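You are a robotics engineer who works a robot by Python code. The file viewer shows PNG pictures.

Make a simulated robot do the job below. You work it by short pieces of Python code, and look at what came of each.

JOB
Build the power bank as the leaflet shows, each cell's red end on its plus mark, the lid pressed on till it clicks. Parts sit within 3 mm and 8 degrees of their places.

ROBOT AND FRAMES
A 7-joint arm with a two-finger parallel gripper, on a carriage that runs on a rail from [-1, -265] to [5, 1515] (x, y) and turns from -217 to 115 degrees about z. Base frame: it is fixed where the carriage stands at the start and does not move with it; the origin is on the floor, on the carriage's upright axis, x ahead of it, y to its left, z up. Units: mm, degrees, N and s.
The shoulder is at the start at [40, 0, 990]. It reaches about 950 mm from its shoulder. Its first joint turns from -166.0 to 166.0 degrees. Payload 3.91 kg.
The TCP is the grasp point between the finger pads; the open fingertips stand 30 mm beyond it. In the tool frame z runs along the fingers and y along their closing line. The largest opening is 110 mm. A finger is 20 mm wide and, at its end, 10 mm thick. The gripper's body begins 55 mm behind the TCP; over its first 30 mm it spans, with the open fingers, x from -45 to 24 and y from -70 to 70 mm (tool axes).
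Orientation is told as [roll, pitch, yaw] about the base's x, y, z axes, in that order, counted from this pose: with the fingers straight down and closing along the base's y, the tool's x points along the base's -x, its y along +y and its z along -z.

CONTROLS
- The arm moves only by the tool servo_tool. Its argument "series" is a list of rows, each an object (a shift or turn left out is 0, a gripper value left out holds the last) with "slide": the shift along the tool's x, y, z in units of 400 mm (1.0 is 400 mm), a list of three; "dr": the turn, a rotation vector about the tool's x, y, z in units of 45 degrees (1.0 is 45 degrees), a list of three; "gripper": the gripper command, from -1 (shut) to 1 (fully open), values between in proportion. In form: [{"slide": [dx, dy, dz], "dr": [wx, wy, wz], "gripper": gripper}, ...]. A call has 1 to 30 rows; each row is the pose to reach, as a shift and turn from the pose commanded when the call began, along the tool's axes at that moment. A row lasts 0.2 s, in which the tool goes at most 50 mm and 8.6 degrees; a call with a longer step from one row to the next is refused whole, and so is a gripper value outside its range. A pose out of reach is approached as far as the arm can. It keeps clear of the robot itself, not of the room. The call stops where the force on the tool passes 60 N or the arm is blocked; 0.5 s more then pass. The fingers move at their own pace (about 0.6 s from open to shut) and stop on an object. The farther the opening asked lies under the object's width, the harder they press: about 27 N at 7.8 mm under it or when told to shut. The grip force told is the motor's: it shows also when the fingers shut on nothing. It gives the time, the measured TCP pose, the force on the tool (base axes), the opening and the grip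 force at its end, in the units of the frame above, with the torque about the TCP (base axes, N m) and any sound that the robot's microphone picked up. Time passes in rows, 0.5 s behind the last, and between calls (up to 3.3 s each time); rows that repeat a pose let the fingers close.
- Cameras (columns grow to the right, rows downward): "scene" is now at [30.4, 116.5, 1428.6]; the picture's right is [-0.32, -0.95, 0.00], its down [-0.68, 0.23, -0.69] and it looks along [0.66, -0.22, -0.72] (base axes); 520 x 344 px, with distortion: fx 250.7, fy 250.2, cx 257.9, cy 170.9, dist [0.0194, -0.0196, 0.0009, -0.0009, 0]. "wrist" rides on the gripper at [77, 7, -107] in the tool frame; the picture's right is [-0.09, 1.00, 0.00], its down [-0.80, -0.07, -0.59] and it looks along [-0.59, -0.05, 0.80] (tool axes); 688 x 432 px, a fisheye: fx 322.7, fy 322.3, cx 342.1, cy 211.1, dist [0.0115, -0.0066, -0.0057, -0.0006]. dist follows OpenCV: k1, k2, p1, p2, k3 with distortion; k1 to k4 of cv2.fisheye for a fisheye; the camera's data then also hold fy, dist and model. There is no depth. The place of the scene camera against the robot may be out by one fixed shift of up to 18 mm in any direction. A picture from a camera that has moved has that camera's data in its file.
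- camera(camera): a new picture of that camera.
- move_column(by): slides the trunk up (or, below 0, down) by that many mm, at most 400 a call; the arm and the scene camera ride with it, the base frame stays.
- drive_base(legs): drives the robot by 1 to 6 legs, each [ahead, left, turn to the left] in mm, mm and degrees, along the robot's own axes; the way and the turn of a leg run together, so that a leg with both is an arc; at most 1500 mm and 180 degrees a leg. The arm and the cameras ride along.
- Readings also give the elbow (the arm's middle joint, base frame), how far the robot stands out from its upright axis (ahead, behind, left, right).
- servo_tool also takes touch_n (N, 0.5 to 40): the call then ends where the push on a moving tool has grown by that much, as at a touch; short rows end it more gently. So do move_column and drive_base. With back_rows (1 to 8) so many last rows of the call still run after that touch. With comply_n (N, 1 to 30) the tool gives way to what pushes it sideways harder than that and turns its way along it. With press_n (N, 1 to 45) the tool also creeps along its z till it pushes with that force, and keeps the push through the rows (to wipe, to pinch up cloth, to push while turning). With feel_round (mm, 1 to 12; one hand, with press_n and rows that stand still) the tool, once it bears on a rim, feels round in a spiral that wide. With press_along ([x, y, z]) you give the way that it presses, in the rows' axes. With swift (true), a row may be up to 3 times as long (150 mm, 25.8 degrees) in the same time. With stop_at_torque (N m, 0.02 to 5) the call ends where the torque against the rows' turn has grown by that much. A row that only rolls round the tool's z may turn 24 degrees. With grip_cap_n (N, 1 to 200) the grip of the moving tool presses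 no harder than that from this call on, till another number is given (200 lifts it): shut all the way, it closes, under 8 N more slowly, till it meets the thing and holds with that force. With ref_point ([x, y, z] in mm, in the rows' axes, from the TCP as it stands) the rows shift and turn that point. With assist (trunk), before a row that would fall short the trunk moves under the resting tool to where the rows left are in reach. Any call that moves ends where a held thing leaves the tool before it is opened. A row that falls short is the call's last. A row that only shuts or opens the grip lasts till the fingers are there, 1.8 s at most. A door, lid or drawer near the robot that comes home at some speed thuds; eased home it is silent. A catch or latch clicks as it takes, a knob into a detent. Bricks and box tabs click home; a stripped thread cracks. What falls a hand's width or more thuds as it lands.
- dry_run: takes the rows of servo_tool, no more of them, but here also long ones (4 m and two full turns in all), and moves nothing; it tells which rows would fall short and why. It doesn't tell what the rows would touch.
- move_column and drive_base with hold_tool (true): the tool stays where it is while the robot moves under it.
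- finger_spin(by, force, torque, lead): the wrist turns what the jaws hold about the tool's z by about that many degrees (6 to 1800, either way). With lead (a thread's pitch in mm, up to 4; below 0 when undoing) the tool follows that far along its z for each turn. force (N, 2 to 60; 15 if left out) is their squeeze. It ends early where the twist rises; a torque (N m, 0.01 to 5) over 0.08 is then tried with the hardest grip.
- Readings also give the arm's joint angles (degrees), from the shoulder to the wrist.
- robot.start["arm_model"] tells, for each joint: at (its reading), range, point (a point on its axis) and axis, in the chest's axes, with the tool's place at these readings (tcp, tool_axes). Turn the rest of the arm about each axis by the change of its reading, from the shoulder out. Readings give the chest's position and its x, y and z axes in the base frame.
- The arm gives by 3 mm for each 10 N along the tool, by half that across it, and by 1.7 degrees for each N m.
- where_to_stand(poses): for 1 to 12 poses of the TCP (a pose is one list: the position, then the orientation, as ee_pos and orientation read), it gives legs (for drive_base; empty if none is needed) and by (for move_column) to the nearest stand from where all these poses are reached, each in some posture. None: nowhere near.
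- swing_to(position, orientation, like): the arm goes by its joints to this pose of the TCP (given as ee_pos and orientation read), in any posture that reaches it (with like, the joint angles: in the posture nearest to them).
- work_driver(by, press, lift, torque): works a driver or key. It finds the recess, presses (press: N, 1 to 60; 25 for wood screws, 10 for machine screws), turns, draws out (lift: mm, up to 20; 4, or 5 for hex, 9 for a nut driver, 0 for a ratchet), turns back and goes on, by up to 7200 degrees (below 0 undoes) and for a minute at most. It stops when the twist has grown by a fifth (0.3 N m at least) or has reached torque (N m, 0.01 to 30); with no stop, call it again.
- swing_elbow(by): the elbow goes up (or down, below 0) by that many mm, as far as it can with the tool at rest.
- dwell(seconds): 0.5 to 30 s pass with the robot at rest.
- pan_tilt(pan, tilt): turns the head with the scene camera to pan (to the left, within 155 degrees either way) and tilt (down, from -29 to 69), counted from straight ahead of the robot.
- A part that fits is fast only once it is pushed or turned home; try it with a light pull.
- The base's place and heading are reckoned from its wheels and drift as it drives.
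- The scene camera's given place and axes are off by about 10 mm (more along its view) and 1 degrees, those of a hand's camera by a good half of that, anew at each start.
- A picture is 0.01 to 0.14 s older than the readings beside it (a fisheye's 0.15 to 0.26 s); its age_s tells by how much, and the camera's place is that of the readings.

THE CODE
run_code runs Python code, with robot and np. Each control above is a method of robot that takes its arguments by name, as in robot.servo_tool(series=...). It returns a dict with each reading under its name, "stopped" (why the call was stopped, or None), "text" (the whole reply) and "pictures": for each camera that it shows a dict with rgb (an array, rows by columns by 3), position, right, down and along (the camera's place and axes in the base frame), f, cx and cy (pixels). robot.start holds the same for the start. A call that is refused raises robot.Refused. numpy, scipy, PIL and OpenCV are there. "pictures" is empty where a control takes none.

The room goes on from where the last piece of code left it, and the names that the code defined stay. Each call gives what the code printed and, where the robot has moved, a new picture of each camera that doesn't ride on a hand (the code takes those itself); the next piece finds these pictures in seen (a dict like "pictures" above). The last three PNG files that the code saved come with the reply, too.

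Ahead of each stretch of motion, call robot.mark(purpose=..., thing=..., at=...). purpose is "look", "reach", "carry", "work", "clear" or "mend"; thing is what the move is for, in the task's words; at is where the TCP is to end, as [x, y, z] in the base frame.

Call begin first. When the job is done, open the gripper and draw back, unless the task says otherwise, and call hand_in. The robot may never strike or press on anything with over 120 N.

Request:
begin()

```text
The code runs in /workdir/runs/start0.
time_s: 0.0
ee_pos: [303.7, -336.8, 1127.8]
orientation: [-0.1, 0.0, 0.1]
contact_force: [-0.3, -1.1, 0.4]
ft_torque: [0.04, -0.01, 0.01]
grip_width: 110.3
grasp_force: 0.1
joint angles: [51.2, 4.5, -0.7, 96.6, 0.1, 78.9, -51.9]
elbow: [81.1, -53.1, 1368.4]
trunk travel left (down, up): [-435.0, 155.0]
robot x, y, heading: [1.0, -0.9, 0.1]
stands out: [359.0, 209.0, 1726.0, 475.0]
chest position: [0.6, 0.6, 990.0]
chest axes: [[1.0, 0.0, 0.0], [0.0, 1.0, 0.0], [0.0, 0.0, 1.0]]
head pan, tilt: [-18.9, 46.0]
at 0 s; pictures: scene
```

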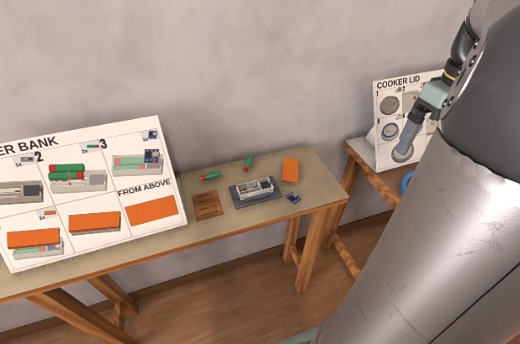

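```python
import json
from PIL import Image
import cv2
s=robot.start
for k,v in s.items():
    if k not in('pictures',): print(k, v)
for c,p in s['pictures'].items():
    print(c,{k:v for k,v in p.items() if k!='rgb'})
r=robot.camera(camera='wrist')
p=r['pictures']['wrist']
print({k:v for k,v in p.items() if k!='rgb'})
Image.fromarray(p['rgb']).save('w0.png')
im=s['pictures']['scene']['rgb']
Image.fromarray(im[100:290,0:360]).resize((1440,760),Image.LANCZOS).save('s0.png')
```

```text
stopped None
text time_s: 0.0
ee_pos: [303.7, -336.8, 1127.8]
orientation: [-0.1, 0.0, 0.1]
contact_force: [-0.3, -1.1, 0.4]
ft_torque: [0.04, -0.01, 0.01]
grip_width: 110.3
grasp_force: 0.1
joint angles: [51.2, 4.5, -0.7, 96.6, 0.1, 78.9, -51.9]
elbow: [81.1, -53.1, 1368.4]
trunk travel left (down, up): [-435.0, 155.0]
robot x, y, heading: [1.0, -0.9, 0.1]
stands out: [359.0, 209.0, 1726.0, 475.0]
chest position: [0.6, 0.6, 990.0]
chest axes: [[1.0, 0.0, 0.0], [0.0, 1.0, 0.0], [0.0, 0.0, 1.0]]
head pan, tilt: [-18.9, 46.0]
time_s 0.0
ee_pos [303.7, -336.8, 1127.8]
orientation [-0.1, 0.0, 0.1]
contact_force [-0.3, -1.1, 0.4]
ft_torque [0.04, -0.01, 0.01]
grip_width 110.3
grasp_force 0.1
joint angles [51.2, 4.5, -0.7, 96.6, 0.1, 78.9, -51.9]
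elbow [81.1, -53.1, 1368.4]
trunk travel left (down, up) [-435.0, 155.0]
robot x, y, heading [1.0, -0.9, 0.1]
stands out [359.0, 209.0, 1726.0, 475.0]
chest position [0.6, 0.6, 990.0]
chest axes [[1.0, 0.0, 0.0], [0.0, 1.0, 0.0], [0.0, 0.0, 1.0]]
head pan, tilt [-18.9, 46.0]
arm_model {'at': [51.16, 4.53, -0.73, 96.62, 0.05, 78.85, -51.9], 'range': [[-164.0, 164.0], [-84.0, 118.0], [-147.0, 147.0], [2.0, 147.0], [-164.0, 164.0], [-115.0, 115.0], [-172.0, 172.0]], 'point': [[40.0, 0.0, -160.0], [40.0, 0.0, 0.0], [45.6, -7.0, 113.6], [82.1, -53.0, 375.8], [156.3, -147.7, 390.7], [304.5, -336.7, 343.3], [304.5, -336.7, 273.3]], 'axis': [[0.0, 0.0, -1.0], [0.7789, 0.6271, 0.0], [0.0495, -0.0615, 0.9969], [0.7868, 0.6172, -0.001], [0.6054, -0.7721, -0.1933], [0.7869, 0.617, -0.0001], [0.0, -0.0001, -1.0]], 'slides': [False, False, False, False, False, False, False], 'tcp': [304.5, -336.7, 138.3], 'tool_axes': [[-1.0, 0.0, 0.0], [0.0, 1.0, -0.0001], [0.0, -0.0001, -1.0]]}
scene {'position': array([  30.4,  116.5, 1428.6]), 'right': array([-0.3237, -0.9462,  0.    ]), 'down': array([-0.6812,  0.233 , -0.6941]), 'along': array([ 0.6567, -0.2246, -0.7199]), 'f': 250.7, 'cx': 257.9, 'cy': 170.9, 'fy': 250.2, 'dist': array([ 0.0194, -0.0196,  0.0009, -0.0009,  0.    ]), 'model': 'radial', 'age_s': 0.057}
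wrist {'position': array([ 226.9, -328.2, 1235.1]), 'right': array([0.0871, 0.9962, 0.0014]), 'down': array([ 0.8006, -0.0708,  0.595 ]), 'along': array([ 0.5929, -0.0507, -0.8037]), 'f': 322.7, 'cx': 342.1, 'cy': 211.1, 'fy': 322.3, 'dist': array([ 0.0115, -0.0066, -0.0057, -0.0006]), 'model': 'fisheye', 'age_s': 0.235}
{'position': array([ 226.9, -328.2, 1235.1]), 'right': array([0.0871, 0.9962, 0.0014]), 'down': array([ 0.8006, -0.0708,  0.595 ]), 'along': array([ 0.5929, -0.0507, -0.8037]), 'f': 322.7, 'cx': 342.1, 'cy': 211.1, 'fy': 322.3, 'dist': array([ 0.0115, -0.0066, -0.0057, -0.0006]), 'model': 'fisheye', 'age_s': 0.235}
at 0 s; pictures: w0.png, s0.png
```

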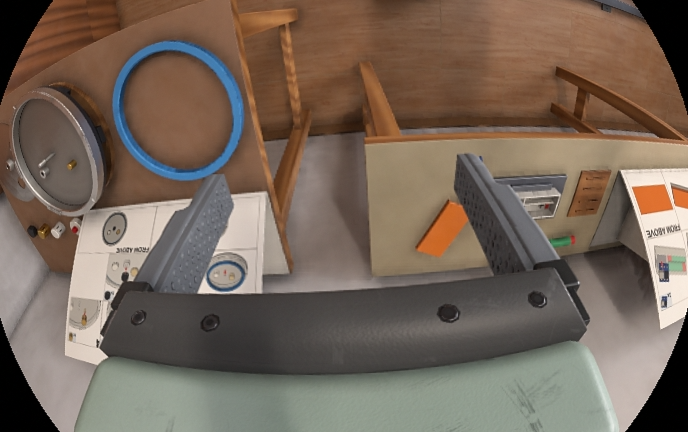

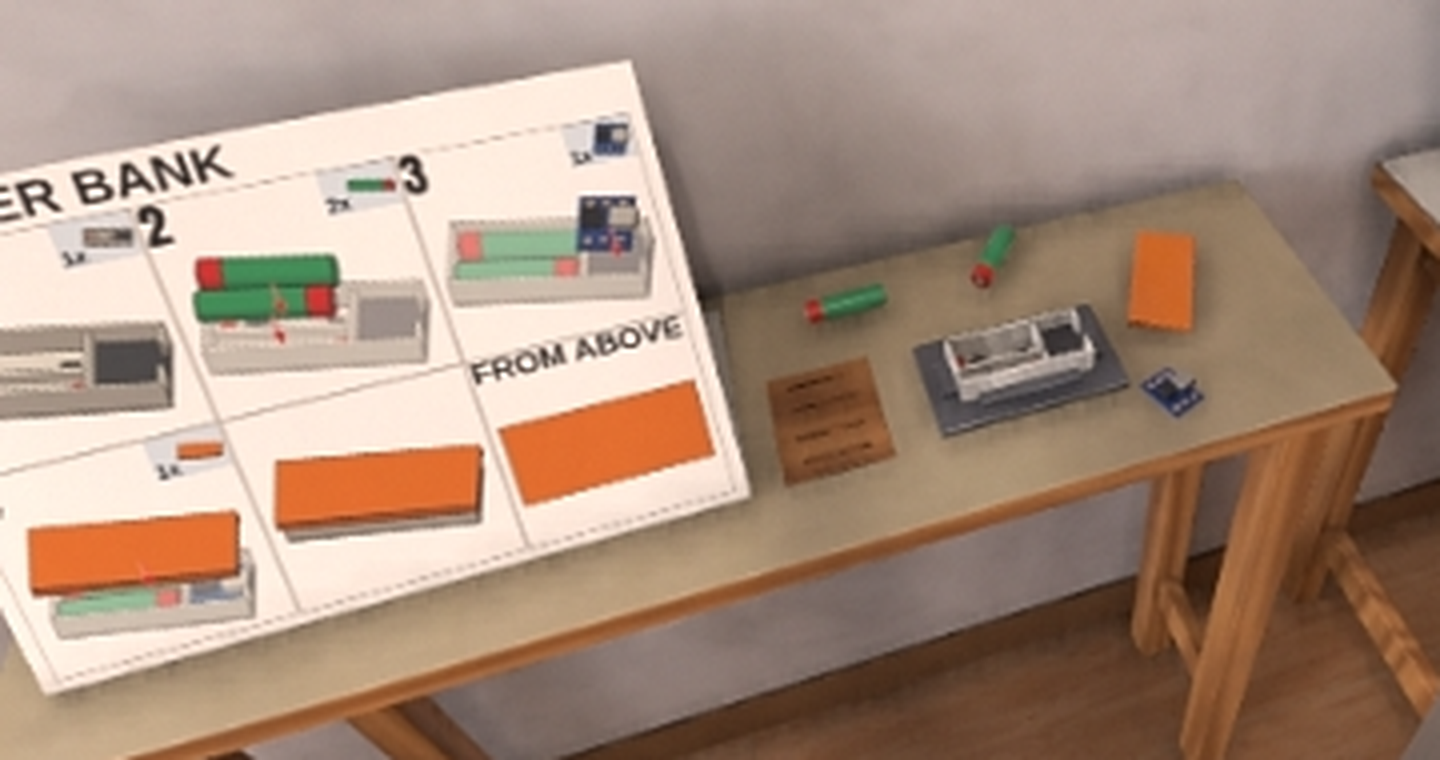

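```python
from scipy.spatial.transform import Rotation as Rot
def K(p): return np.array([[p['f'],0,p['cx']],[0,p['fy'],p['cy']],[0,0,1.]])
def Rc(p): return np.array([p['right'],p['down'],p['along']],float).T
def ray(p,uv):
    uv=np.array(uv,float).reshape(-1,1,2)
    if p['model']=='fisheye': n=cv2.fisheye.undistortPoints(uv,K(p),np.array(p['dist'],float))
    else: n=cv2.undistortPoints(uv,K(p),np.array(p['dist'],float))
    n=n.reshape(-1,2); d=np.c_[n,np.ones(len(n))]@Rc(p).T
    return d/np.linalg.norm(d,axis=1,keepdims=True)
def onz(p,uv,z):
    d=ray(p,uv); o=np.array(p['position'],float)
    return o+d*((z-o[2])/d[:,2])[:,None]
def proj(p,X):
    X=np.array(X,float).reshape(-1,3); c=(X-p['position'])@Rc(p)
    if p['model']=='fisheye':
        u,_=cv2.fisheye.projectPoints(c.reshape(-1,1,3),np.zeros(3),np.zeros(3),K(p),np.array(p['dist'],float))
    else: u,_=cv2.projectPoints(c,np.zeros(3),np.zeros(3),K(p),np.array(p['dist'],float))
    return u.reshape(-1,2)
def tri(obs):
    A=np.zeros((3,3));b=np.zeros(3);L=[]
    for p,uv in obs:
        d=ray(p,uv)[0];M=np.eye(3)-np.outer(d,d);A+=M;b+=M@p['position'];L.append((M,p['position']))
    X=np.linalg.solve(A,b)
    return X,[float(np.linalg.norm(M@(X-o))) for M,o in L]
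def crop(p,x0,y0,x1,y1,k,name,rot=False,grid=None):
    im=p['rgb'] if isinstance(p,dict) else p
    a=cv2.resize(im[y0:y1,x0:x1],None,fx=k,fy=k,interpolation=cv2.INTER_CUBIC).copy()
    if grid:
        for x in range((x0//grid+1)*grid,x1,grid):
            X=int((x-x0+.5)*k); cv2.line(a,(X,0),(X,8),(255,255,0),1); cv2.putText(a,str(x),(X-12,20),0,0.4,(255,255,0),1)
        for y in range((y0//grid+1)*grid,y1,grid):
            Y=int((y-y0+.5)*k); cv2.line(a,(0,Y),(8,Y),(255,255,0),1); cv2.putText(a,str(y),(10,Y+4),0,0.4,(255,255,0),1)
    if rot: a=a[::-1,::-1]
    Image.fromarray(a).save(name)
np.set_printoptions(precision=1,suppress=True)
S0=s['pictures']['scene'];W0=p
# table corners: near right (1395/4,100+388/4), far right (1237/4,100+180/4)
print(tri([(S0,(348.3,196.7)),(W0,(364,139))]))
print(tri([(S0,(309,144.6)),(W0,(372,276))]))
print('lid',tri([(S0,(290.2,170)),(W0,(443,229))]))
robot.mark(purpose='look',thing='leaflet',at=s['ee_pos'])
r=robot.pan_tilt(pan=8,tilt=42)
print(r['text'])
```

```text
(array([ 411.8, -313.8,  800.5]), [7.290075623226782, 7.290075623226695])
(array([ 676.5, -309.8,  816.3]), [13.509922730288691, 13.509922730288618])
lid (array([ 575.2, -184.8,  814.6]), [12.384955318199957, 12.384955318199827])
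time_s: 1.3
ee_pos: [303.8, -336.8, 1127.8]
orientation: [-0.1, 0.0, 0.1]
contact_force: [-0.3, 1.0, -0.4]
ft_torque: [0.0, 0.0, -0.04]
grip_width: 110.3
grasp_force: 0.0
joint angles: [51.2, 4.5, -0.7, 96.6, 0.1, 78.9, -51.9]
elbow: [81.1, -53.1, 1368.4]
trunk travel left (down, up): [-435.0, 155.0]
robot x, y, heading: [1.0, -0.9, 0.1]
stands out: [359.0, 209.0, 1726.0, 475.0]
chest position: [0.6, 0.6, 990.0]
chest axes: [[1.0, 0.0, 0.0], [0.0, 1.0, 0.0], [0.0, 0.0, 1.0]]
head pan, tilt: [7.9, 42.1]
at 1 s; pictures: scene
```

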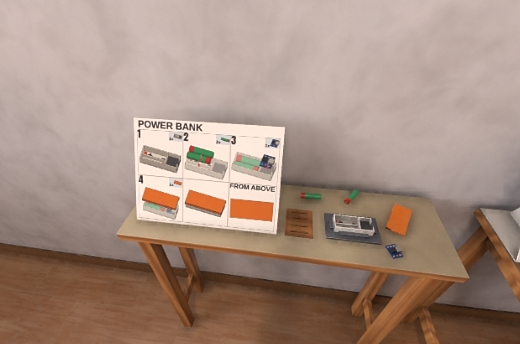

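```python
S1=seen['scene']
print({k:v for k,v in S1.items() if k!='rgb'})
crop(S1,128,112,292,240,8,'a.png')
crop(S1,280,180,420,265,10,'b.png',grid=10)
crop(W0,400,150,688,340,5,'c.png',rot=True)
```

```text
{'position': array([  39.6,  164.9, 1435.9]), 'right': array([ 0.1, -1. ,  0. ]), 'down': array([-0.7, -0.1, -0.7]), 'along': array([ 0.7,  0.1, -0.7]), 'f': 250.7, 'cx': 257.9, 'cy': 170.9, 'fy': 250.2, 'dist': array([ 0., -0.,  0., -0.,  0.]), 'model': 'radial', 'age_s': 0.029}
at 1 s; pictures: a.png, b.png, c.png
```

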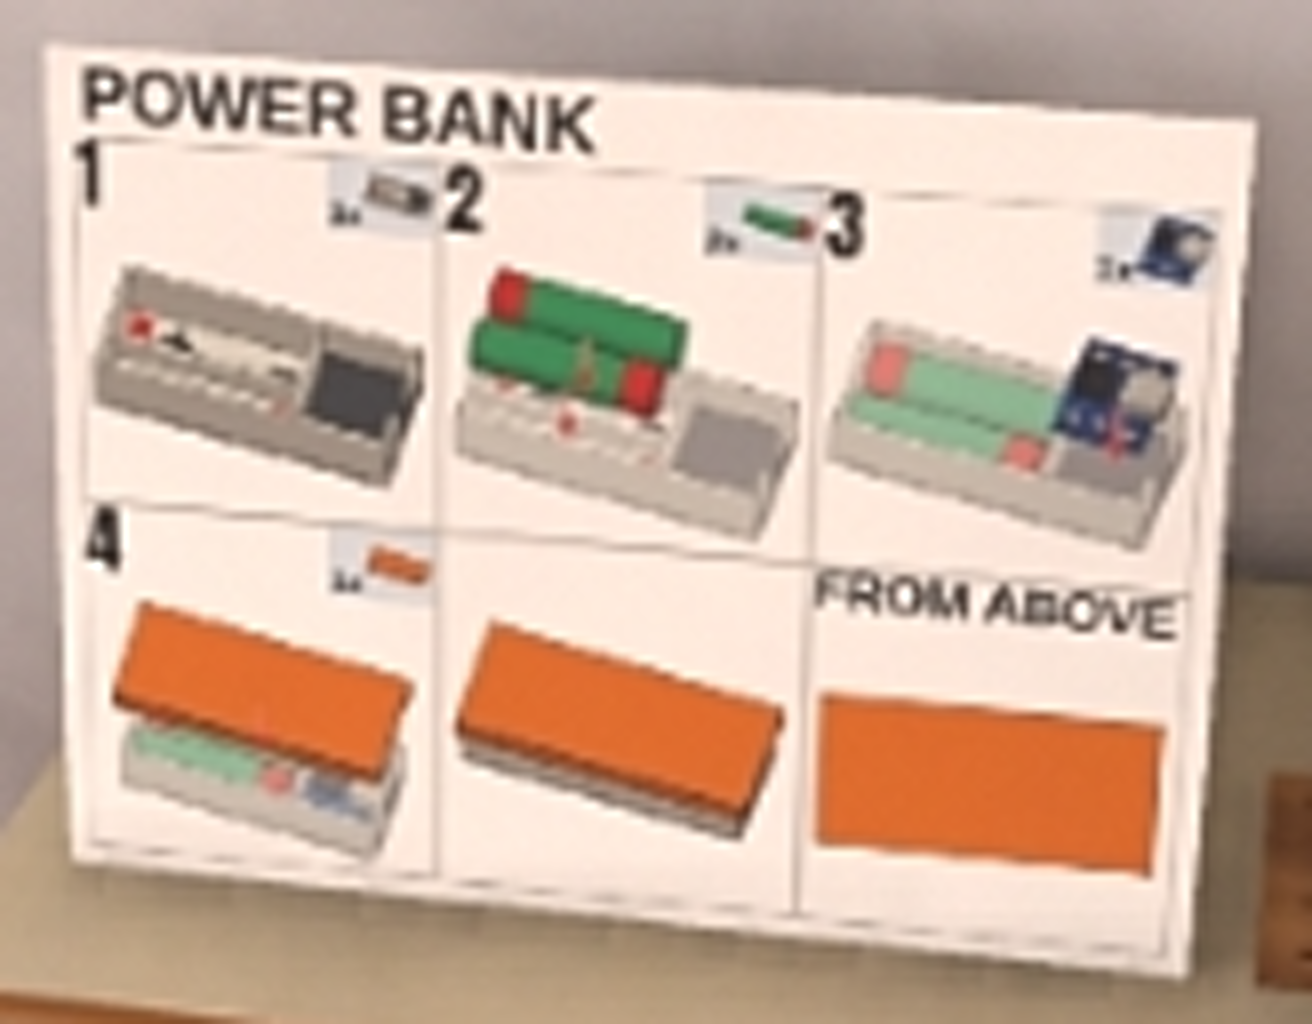

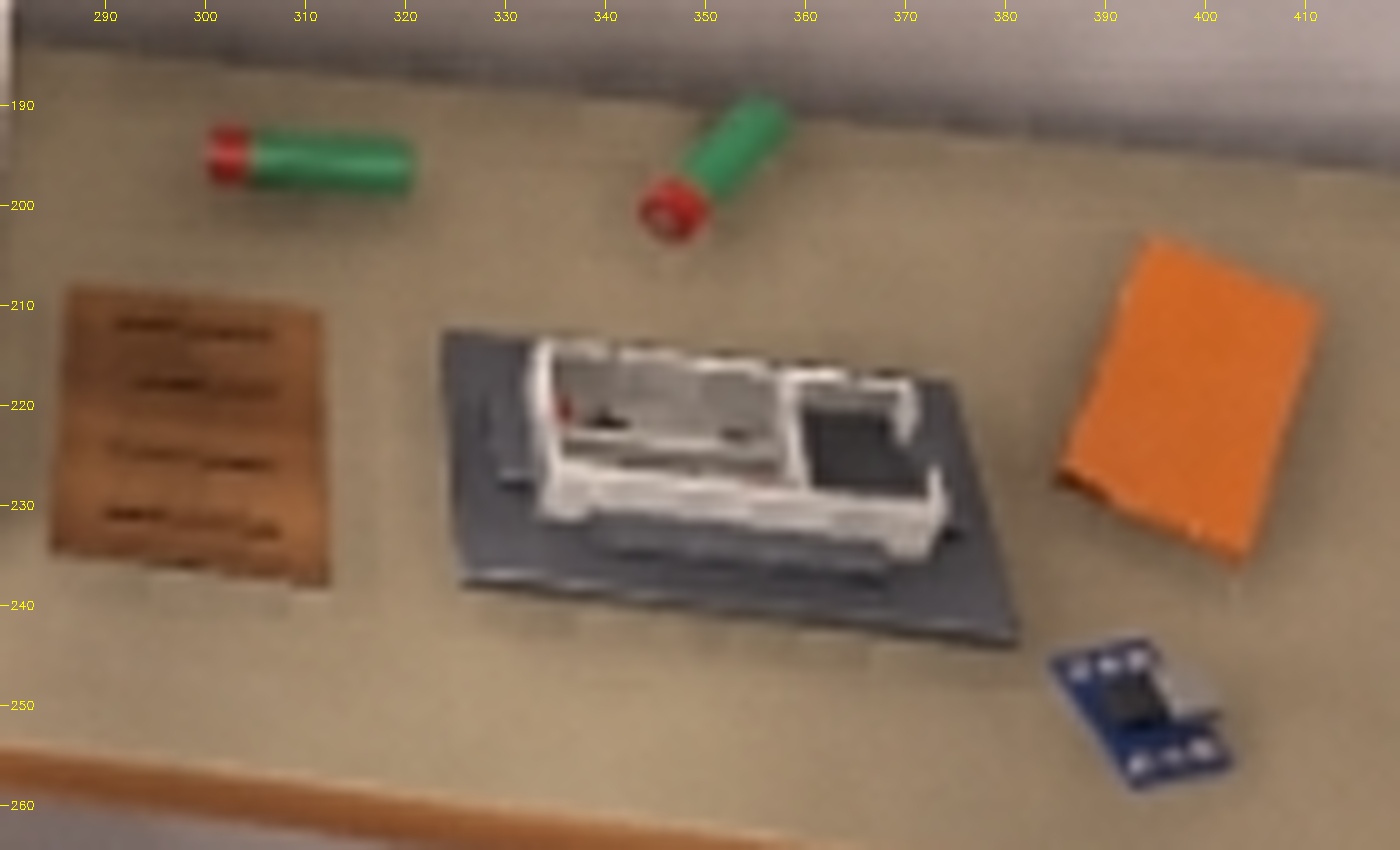

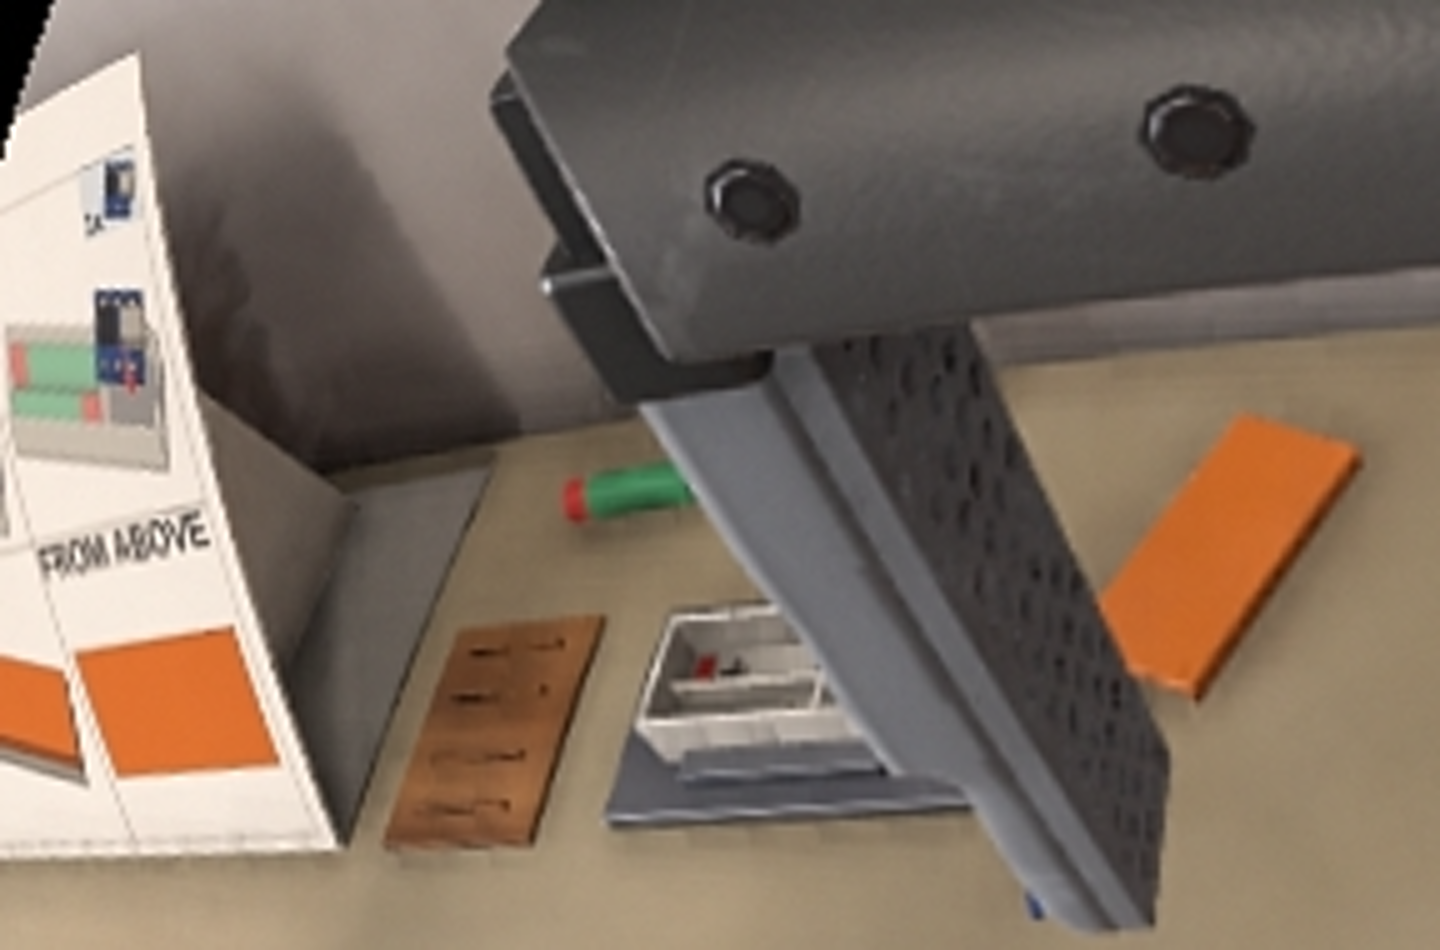

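```python
def b(x,y): return (280+x/10-.5,180+y/10-.5)
def c(x,y): return (688-x/5-.5,340-y/5-.5)
for n,a,w in [('wood nl',b(50,552),c(387,849)),('wood nr',b(330,585),c(532,847)),('wood fr',b(322,312),c(606,617)),('wood fl',b(68,284),c(457,631)),('plate nl',b(462,580),c(608,822)),('case fl top',b(540,340),c(672,610)),('case nl top',b(545,470),c(638,720)),('cell red',b(208,155),c(565,500)),('lid fl',b(1152,234),c(1244,414)),('lid fr',b(1326,300),c(1360,449)),('lid nr',b(1246,560),c(1195,690))]:
    print(n,tri([(S1,a),(W0,w)]))
for n,a,z in [('c1 red',b(208,155),809),('c1 end',b(415,168),809),('c2 red',b(665,215),809),('c2 end',b(770,112),809),('case fl',b(540,340),830),('case nl',b(545,470),830),('case fr',b(912,385),830),('case nr',b(942,505),830),('board',b(1050,655),802),('board',b(1150,638),802),('board',b(1237,770),802),('board',b(1135,790),802),('lid',b(1152,234),808),('lid',b(1326,300),808),('lid',b(1246,560),808),('lid',b(1060,468),808)]:
    print(n,onz(S1,a,z))
print('leaflet', onz(S1,[(128+1187/8,112+975/8),(128+75/8,112+860/8)],800))
print(tri([(S1,(128+1255/8,112+120/8)),(W0,c(137,53))]))
print('table',onz(S1,[(280,184),(420,197),(469,279),(280,254)],800))
```

```text
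wood nl (array([466.9, 146.6, 822.5]), [10.636837383485052, 10.636837383485133])
wood nr (array([466.3,  67.4, 822.9]), [10.299604084852174, 10.29960408485206])
wood fr (array([565.3,  67. , 824.3]), [11.007093215078621, 11.0070932150785])
wood fl (array([563.6, 146.3, 827.1]), [11.286105816354047, 11.286105816354006])
plate nl (array([472.3,  30.8, 826. ]), [11.297648305028485, 11.297648305028503])
case fl top (array([540. ,   8.1, 853.2]), [11.414738664016, 11.414738664016092])
case nl top (array([496.5,  10. , 849.5]), [11.723339400104276, 11.72333940010428])
cell red (array([617.9, 103.7, 835.7]), [12.068643875197392, 12.068643875197504])
lid fl (array([ 623.3, -191.7,  835.8]), [10.39443876691921, 10.394438766919274])
lid fr (array([ 600.1, -235.7,  837.9]), [9.674580481016529, 9.674580481016614])
lid nr (array([ 506.2, -187.5,  831.8]), [11.458265309560247, 11.458265309560066])
c1 red [[626.4 102.5 809. ]]
c1 end [[630.1  33.8 809. ]]
c2 red [[620.5 -46.5 809. ]]
c2 end [[673.3 -87.7 809. ]]
case fl [[544.5   4.  830. ]]
case nl [[496.5   6.6 830. ]]
case fr [[ 542.9 -104.1  830. ]]
case nr [[ 500.2 -104.3  830. ]]
board [[ 473.6 -136.9  802. ]]
board [[ 483.3 -166.4  802. ]]
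board [[ 444.  -179.2  802. ]]
board [[ 434.  -150.1  802. ]]
lid [[ 635.3 -203.1  808. ]]
lid [[ 614.3 -250.6  808. ]]
lid [[ 509.8 -197.5  808. ]]
lid [[ 535.5 -151.7  808. ]]
leaflet [[468.7 169.6 800. ]
 [462.2 601.1 800. ]]
(array([ 615.3,  171.2, 1087.7]), [9.352310330420433, 9.352310330420211])
table [[ 678.3  174.2  800. ]
 [ 682.2 -299.3  800. ]
 [ 402.5 -330.5  800. ]
 [ 405.5  154.2  800. ]]
at 1 s; pictures: none, as the robot has not moved
```

```python
crop(S1,0,200,260,344,5,'a.png',grid=20)
crop(S0,120,200,400,344,5,'b.png',grid=20)
crop(S0,360,0,520,180,6,'c.png',grid=20)
R0=np.diag([-1.,1,-1])
def Rof(o): return Rot.from_euler('xyz',o,degrees=True).as_matrix()@R0
last=r
def g_of(w): return float(np.clip(w/55.-1,-1,1))
def rows_for(poses,grips=None,frm=None):
    P0=np.array(last['ee_pos'],float) if frm is None else np.array(frm[0],float)
    Q0=Rof(last['orientation']) if frm is None else frm[1]
    rows=[]
    for i,(P,Q) in enumerate(poses):
        row={'slide':list(map(float,Q0.T@(np.array(P)-P0)/400)),'dr':list(map(float,Rot.from_matrix(Q0.T@Q).as_rotvec(degrees=True)/45))}
        if grips is not None and grips[i] is not None: row['gripper']=grips[i]
        rows.append(row)
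    return rows
from scipy.interpolate import PchipInterpolator
def plan(wps,step=40,astep=7.5,nmin=2):
    # wps: list of [x,y,z,roll,pitch,yaw]; smooth path from the present pose
    W=np.array([list(last['ee_pos'])+list(last['orientation'])]+[list(w) for w in wps],float)
    d=np.maximum(np.linalg.norm(np.diff(W[:,:3],axis=0),axis=1)/step,np.linalg.norm(np.diff(W[:,3:],axis=0),axis=1)/astep)+1e-6
    t=np.r_[0,np.cumsum(d)]; f=PchipInterpolator(t,W)
    tt=np.linspace(0,t[-1],600);D=f(tt)
    c=np.r_[0,np.cumsum(np.maximum(np.linalg.norm(np.diff(D[:,:3],axis=0),axis=1)/step,np.linalg.norm(np.diff(D[:,3:],axis=0),axis=1)/astep))]
    n=max(nmin,int(np.ceil(c[-1]+1.4)))
    v=np.ones(n)
    if n>=4: v[0]=v[-1]=.45;v[1]=v[-2]=.85
    elif n==3: v[0]=v[-1]=.6
    u=np.cumsum(v)/v.sum()*c[-1]
    X=f(np.interp(u,c,tt))
    return [(x[:3],Rof(x[3:])) for x in X]
def show(r):
    print({k:r.get(k) for k in('time_s','ee_pos','orientation','contact_force','ft_torque','grip_width','grasp_force','stopped')})
    known=('time_s','ee_pos','orientation','contact_force','ft_torque','grip_width','grasp_force','joint angles','elbow','trunk travel','robot x','stands out','chest','head pan')
    for l in r['text'].split('\n'):
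        if not l.startswith(known): print('  >',l)
def go(wps,width=None,wfrom=0,step=40,astep=7.5,nmin=2,hold=0,**kw):
    global last
    P=plan(wps,step,astep,nmin);P+=[P[-1]]*hold
    G=[g_of(width) if (width is not None and i>=wfrom) else None for i in range(len(P))]
    last=robot.servo_tool(series=rows_for(P,G),**kw);show(last);return last
views=[]
def snap(name='w.png'):
    r=robot.camera(camera='wrist');p=dict(r['pictures']['wrist'])
    p['tcp']=np.array(r.get('ee_pos',last['ee_pos']),float);p['ori']=np.array(r.get('orientation',last['orientation']),float);p['gw']=r.get('grip_width',last['grip_width'])
    views.append(p);Image.fromarray(cv2.resize(p['rgb'],None,fx=2,fy=2,interpolation=cv2.INTER_CUBIC)).save(name);print('view',len(views)-1,p['tcp'],p['ori']);return p
W0=dict(W0);W0['tcp']=np.array(s['ee_pos']);W0['ori']=np.array(s['orientation']);W0['gw']=110.3;views.append(W0)
P=plan([[470,-170,990,0,0,70]]);print(len(P))
print(robot.dry_run(series=rows_for(P))['text'])
```

```text
11
every row is in reach
at 1 s; pictures: scene, a.png, b.png, c.png
```

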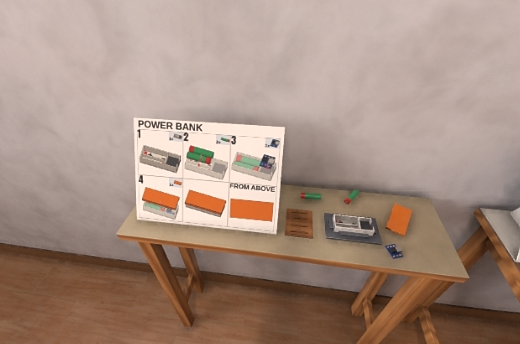

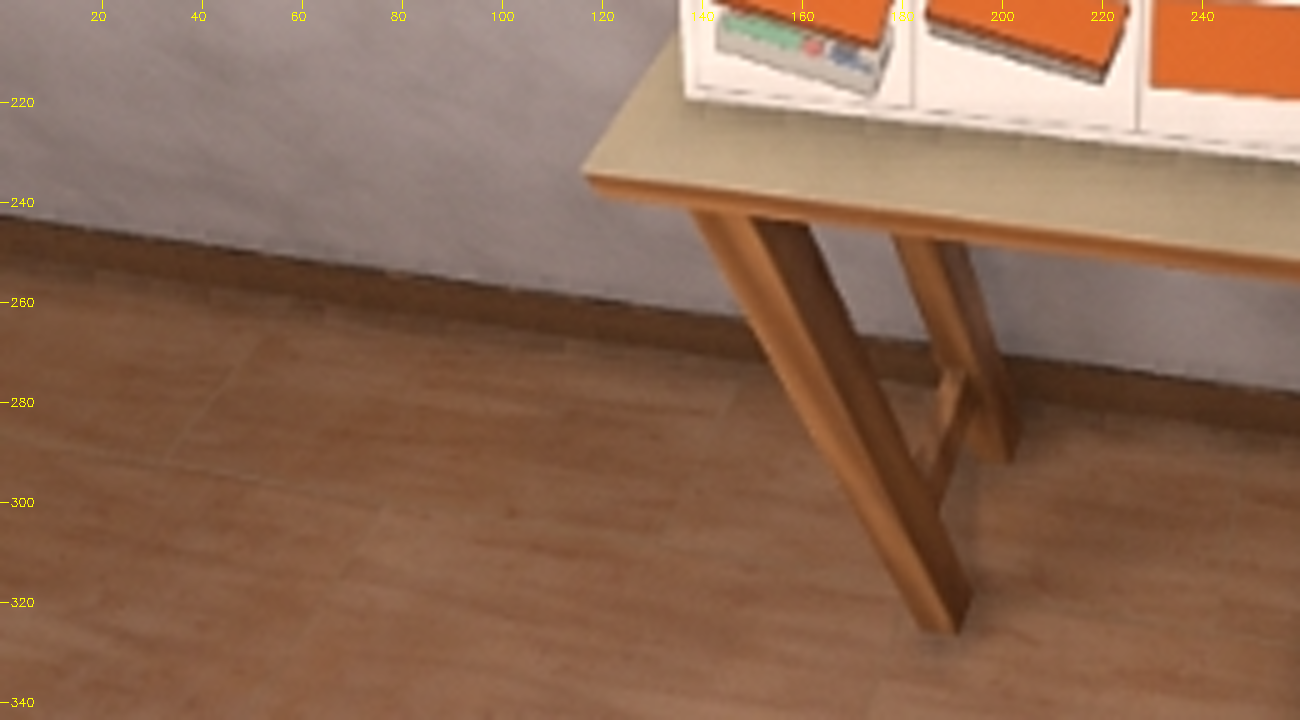

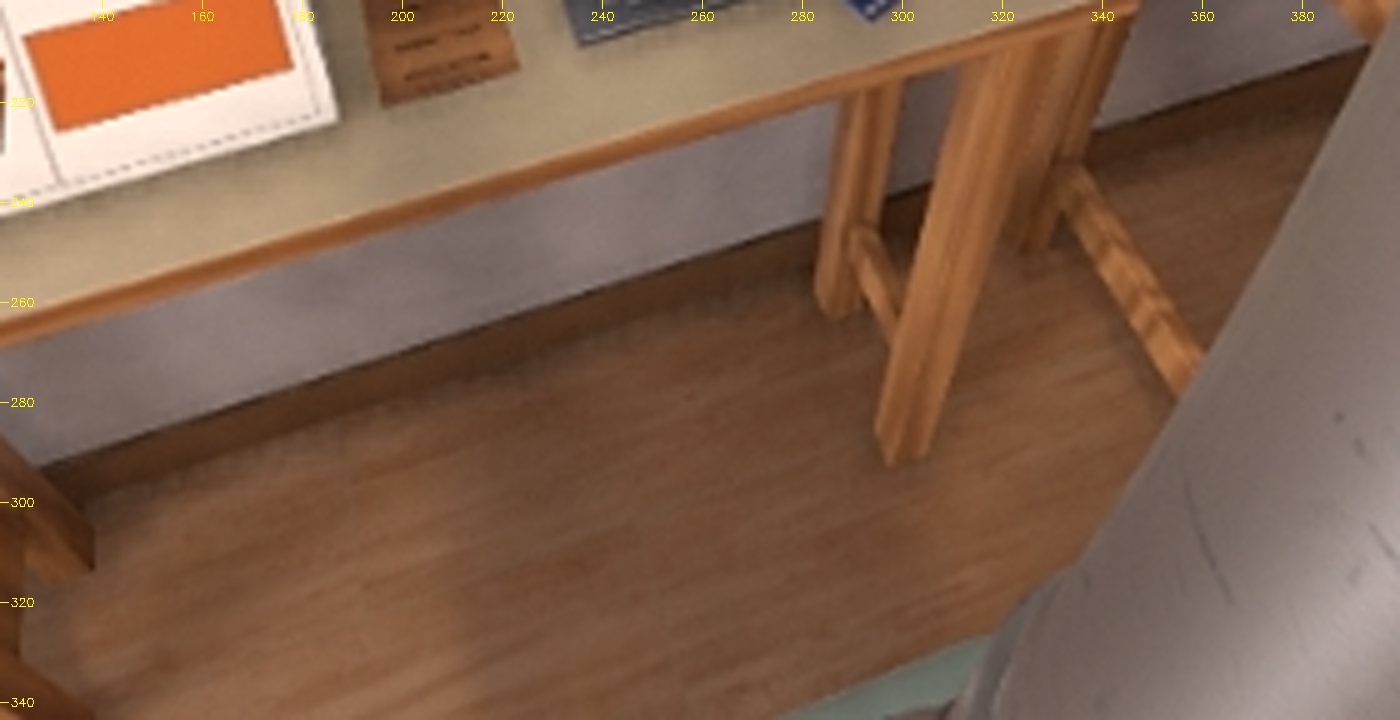

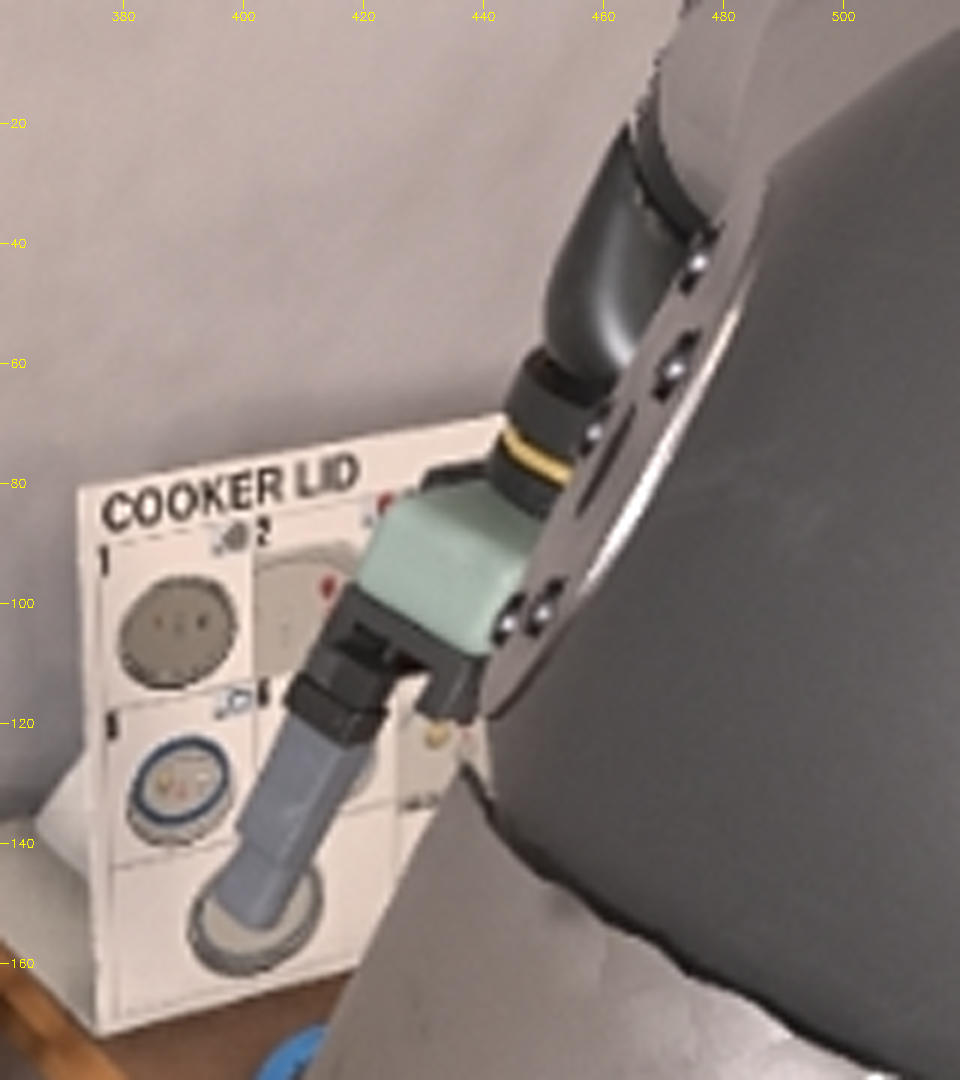

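```python
print(onz(S1,[(0,251),(100,265),(258,286)],0),onz(S0,[(140,299),(220,272.5),(280,253.5)],0))
robot.mark(purpose='reach',thing='first cell',at=[622,68,846])
go([[490,-170,985,0,0,75]])
p=snap()
```

```text
[[ 641.8 1893.     0. ]
 [ 647.1 1206.5    0. ]
 [ 652.   249.5    0. ]] [[ 645.2  563.3    0. ]
 [ 644.3  133.5    0. ]
 [ 638.8 -231.7    0. ]]
{'time_s': 4.2, 'ee_pos': [491.7, -168.2, 986.3], 'orientation': [-0.1, 0.0, 74.8], 'contact_force': [-0.2, -0.1, 0.4], 'ft_torque': [0.02, 0.01, 0.0], 'grip_width': 110.3, 'grasp_force': 0.1, 'stopped': None}
  > joints allow a turn about the tool's z of: [280.0, -130.0]
view 1 [ 491.7 -168.2  986.3] [-0.1  0.  74.8]
at 4 s; pictures: scene, w.png
```

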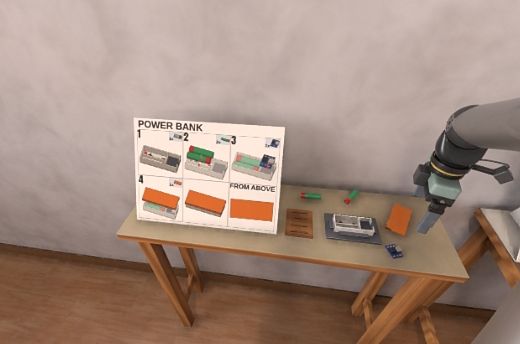

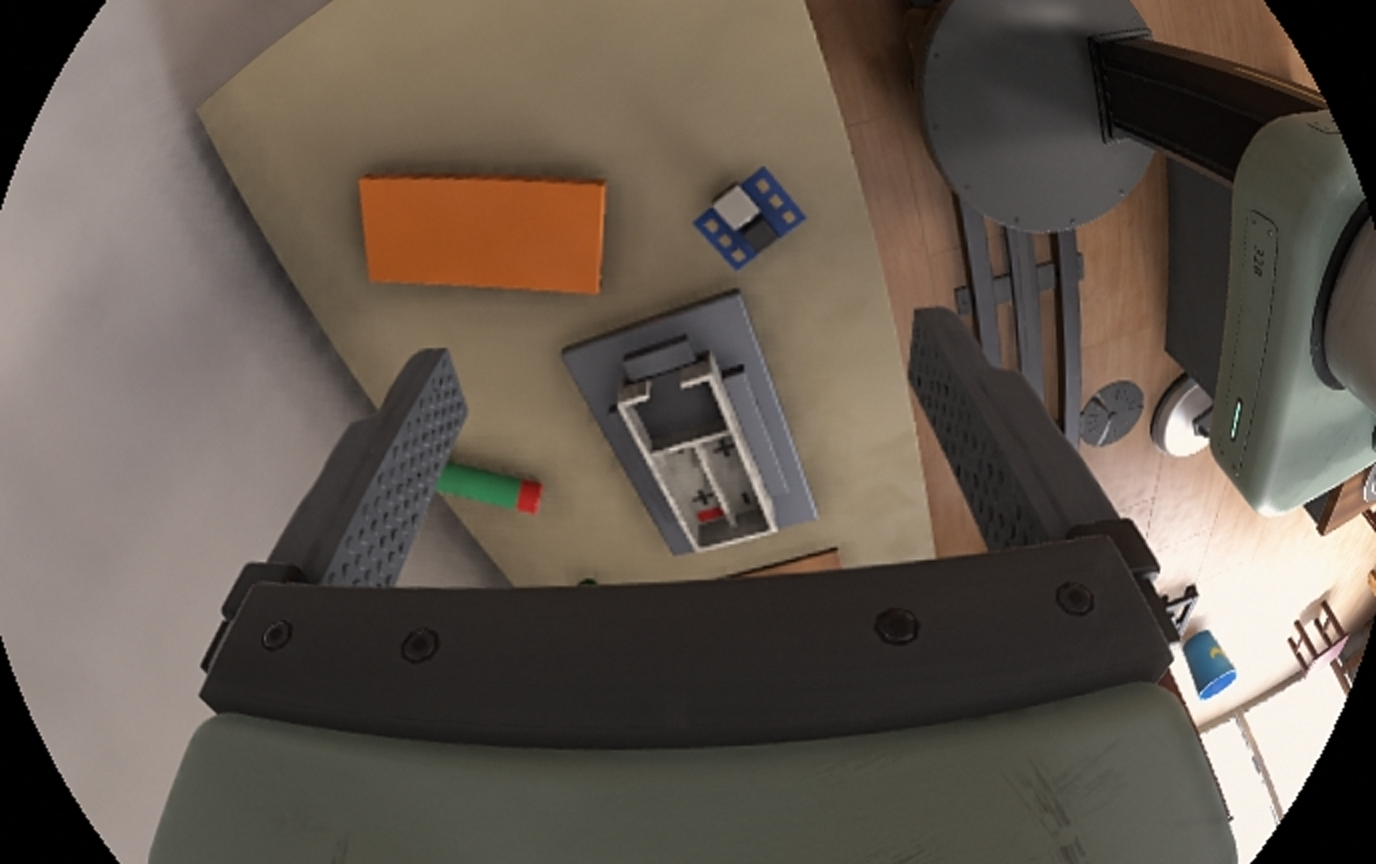

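```python
W1=views[1]
crop(W1,270,135,420,285,8,'a.png',grid=10)
crop(W1,335,75,415,145,14,'b.png',grid=10)
crop(W1,170,75,320,160,9,'c.png',grid=10)
def h(x,y): return (x/2-.5,y/2-.5)
for n,a,w in [('table fr',h(198,108),(372,276)),('plate nl',h(818,518),c(608,822)),('case fl top',h(696,551),c(672,610)),('case nl top',h(777,533),c(638,720)),('lid fl',h(370,281),c(1244,414)),('lid fr',h(360,180),c(1360,449)),('lid nr',h(606,182),c(1195,690)),('wood nr',h(837,550),c(532,847))]:
    print(n,tri([(W1,a),(W0,w)]))
```

```text
table fr (array([ 684.5, -310.8,  826.6]), [0.5392465556982803, 0.539246555698073])
plate nl (array([482.3,  31.9, 830.8]), [0.6000469767140499, 0.6000469767139442])
case fl top (array([548.4,   6.5, 858.6]), [2.3979972046727354, 2.397997204672643])
case nl top (array([503.4,   6.6, 858.7]), [1.2239333590051764, 1.2239333590052464])
lid fl (array([ 636.7, -190.1,  837.1]), [0.21131791619592075, 0.2113179161958445])
lid fr (array([ 616.4, -233.5,  834.7]), [0.4372855482423756, 0.43728554824226445])
lid nr (array([ 517.2, -186.8,  836.3]), [0.3807128979072643, 0.38071289790722057])
wood nr (array([477.5,  71.9, 823.8]), [0.5594865401245624, 0.5594865401245303])
at 4 s; pictures: a.png, b.png, c.png
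```

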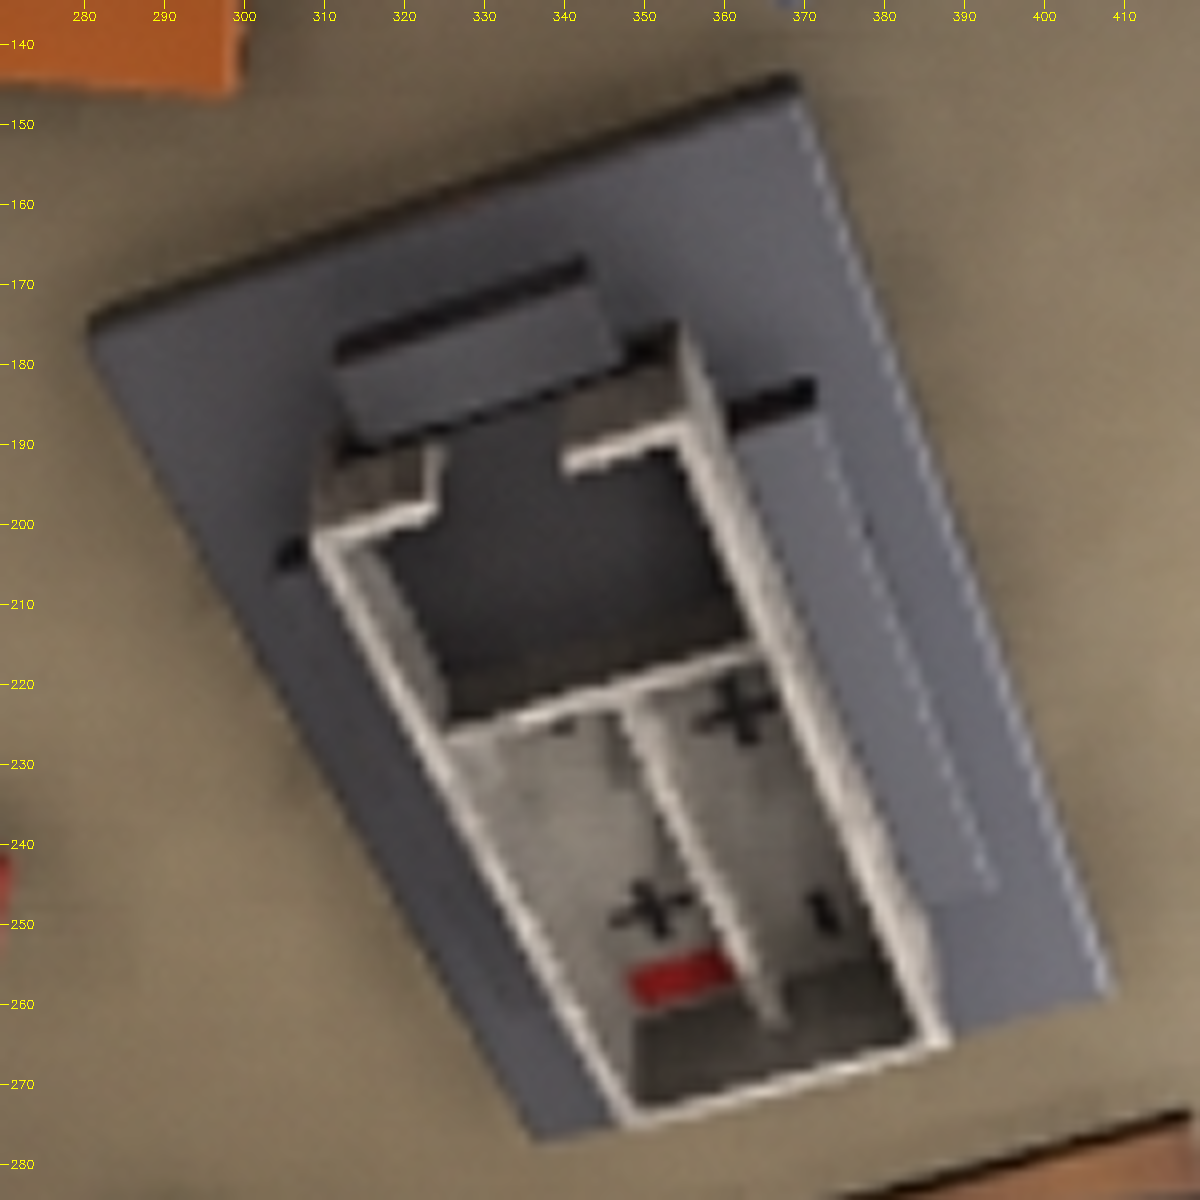

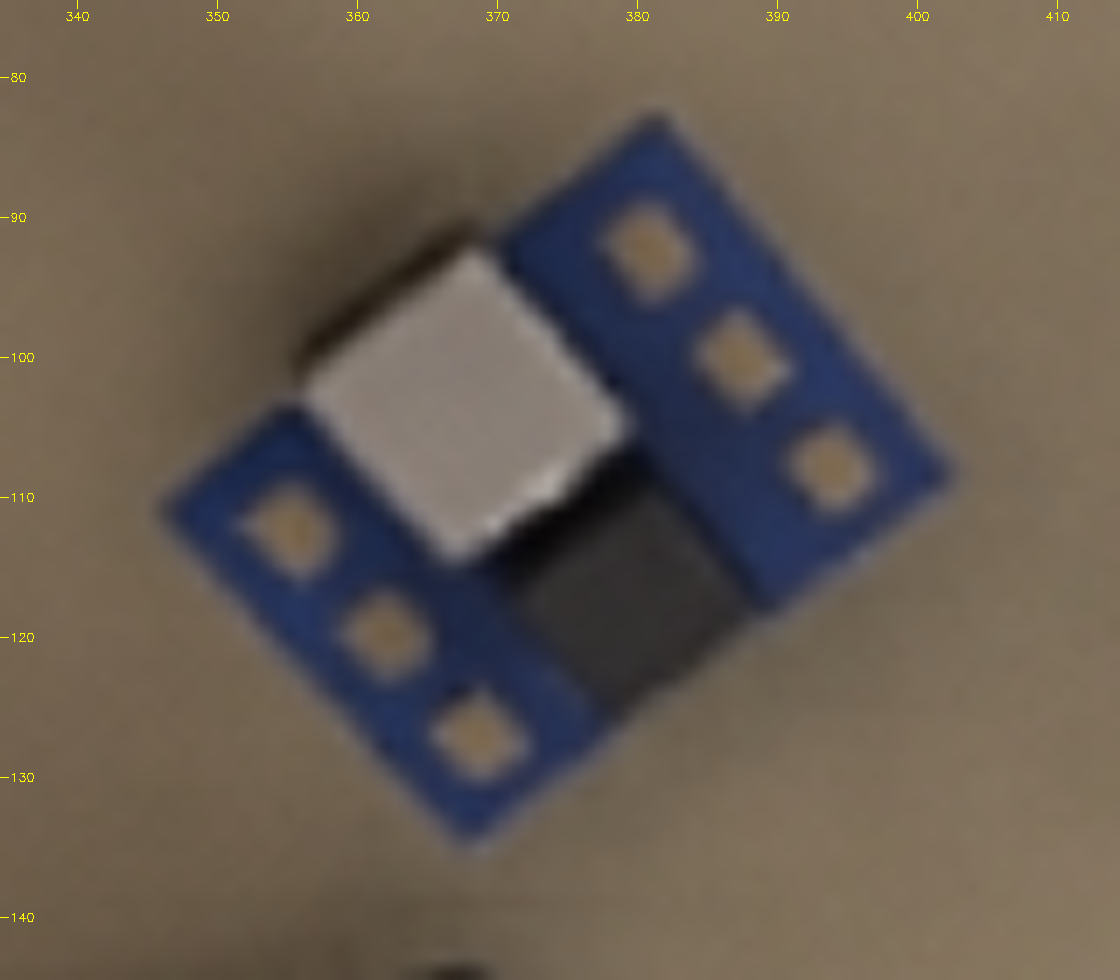

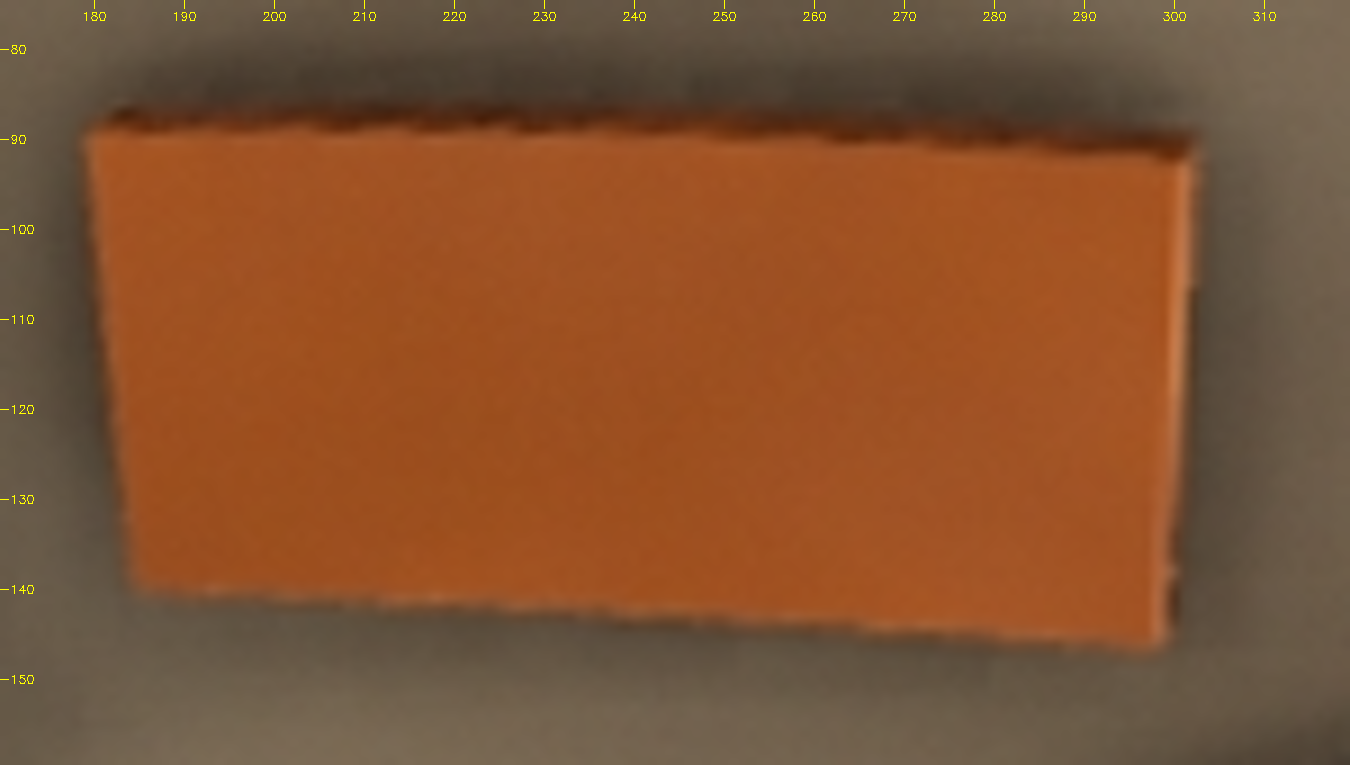

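```python
go([[540,-55,925,0,0,90]],width=80)
W2=snap()
crop(W2,300,10,450,260,6,'a.png',grid=10)
```

```text
{'time_s': 5.7, 'ee_pos': [539.3, -56.6, 924.0], 'orientation': [0.3, -0.3, 90.2], 'contact_force': [-0.5, 0.5, 0.4], 'ft_torque': [0.03, 0.02, 0.03], 'grip_width': 80.1, 'grasp_force': 0.1, 'stopped': None}
  > joints allow a turn about the tool's z of: [320.0, -120.0]
view 2 [539.3 -56.6 924. ] [ 0.3 -0.3 90.2]
at 6 s; pictures: scene, w.png, a.png
```

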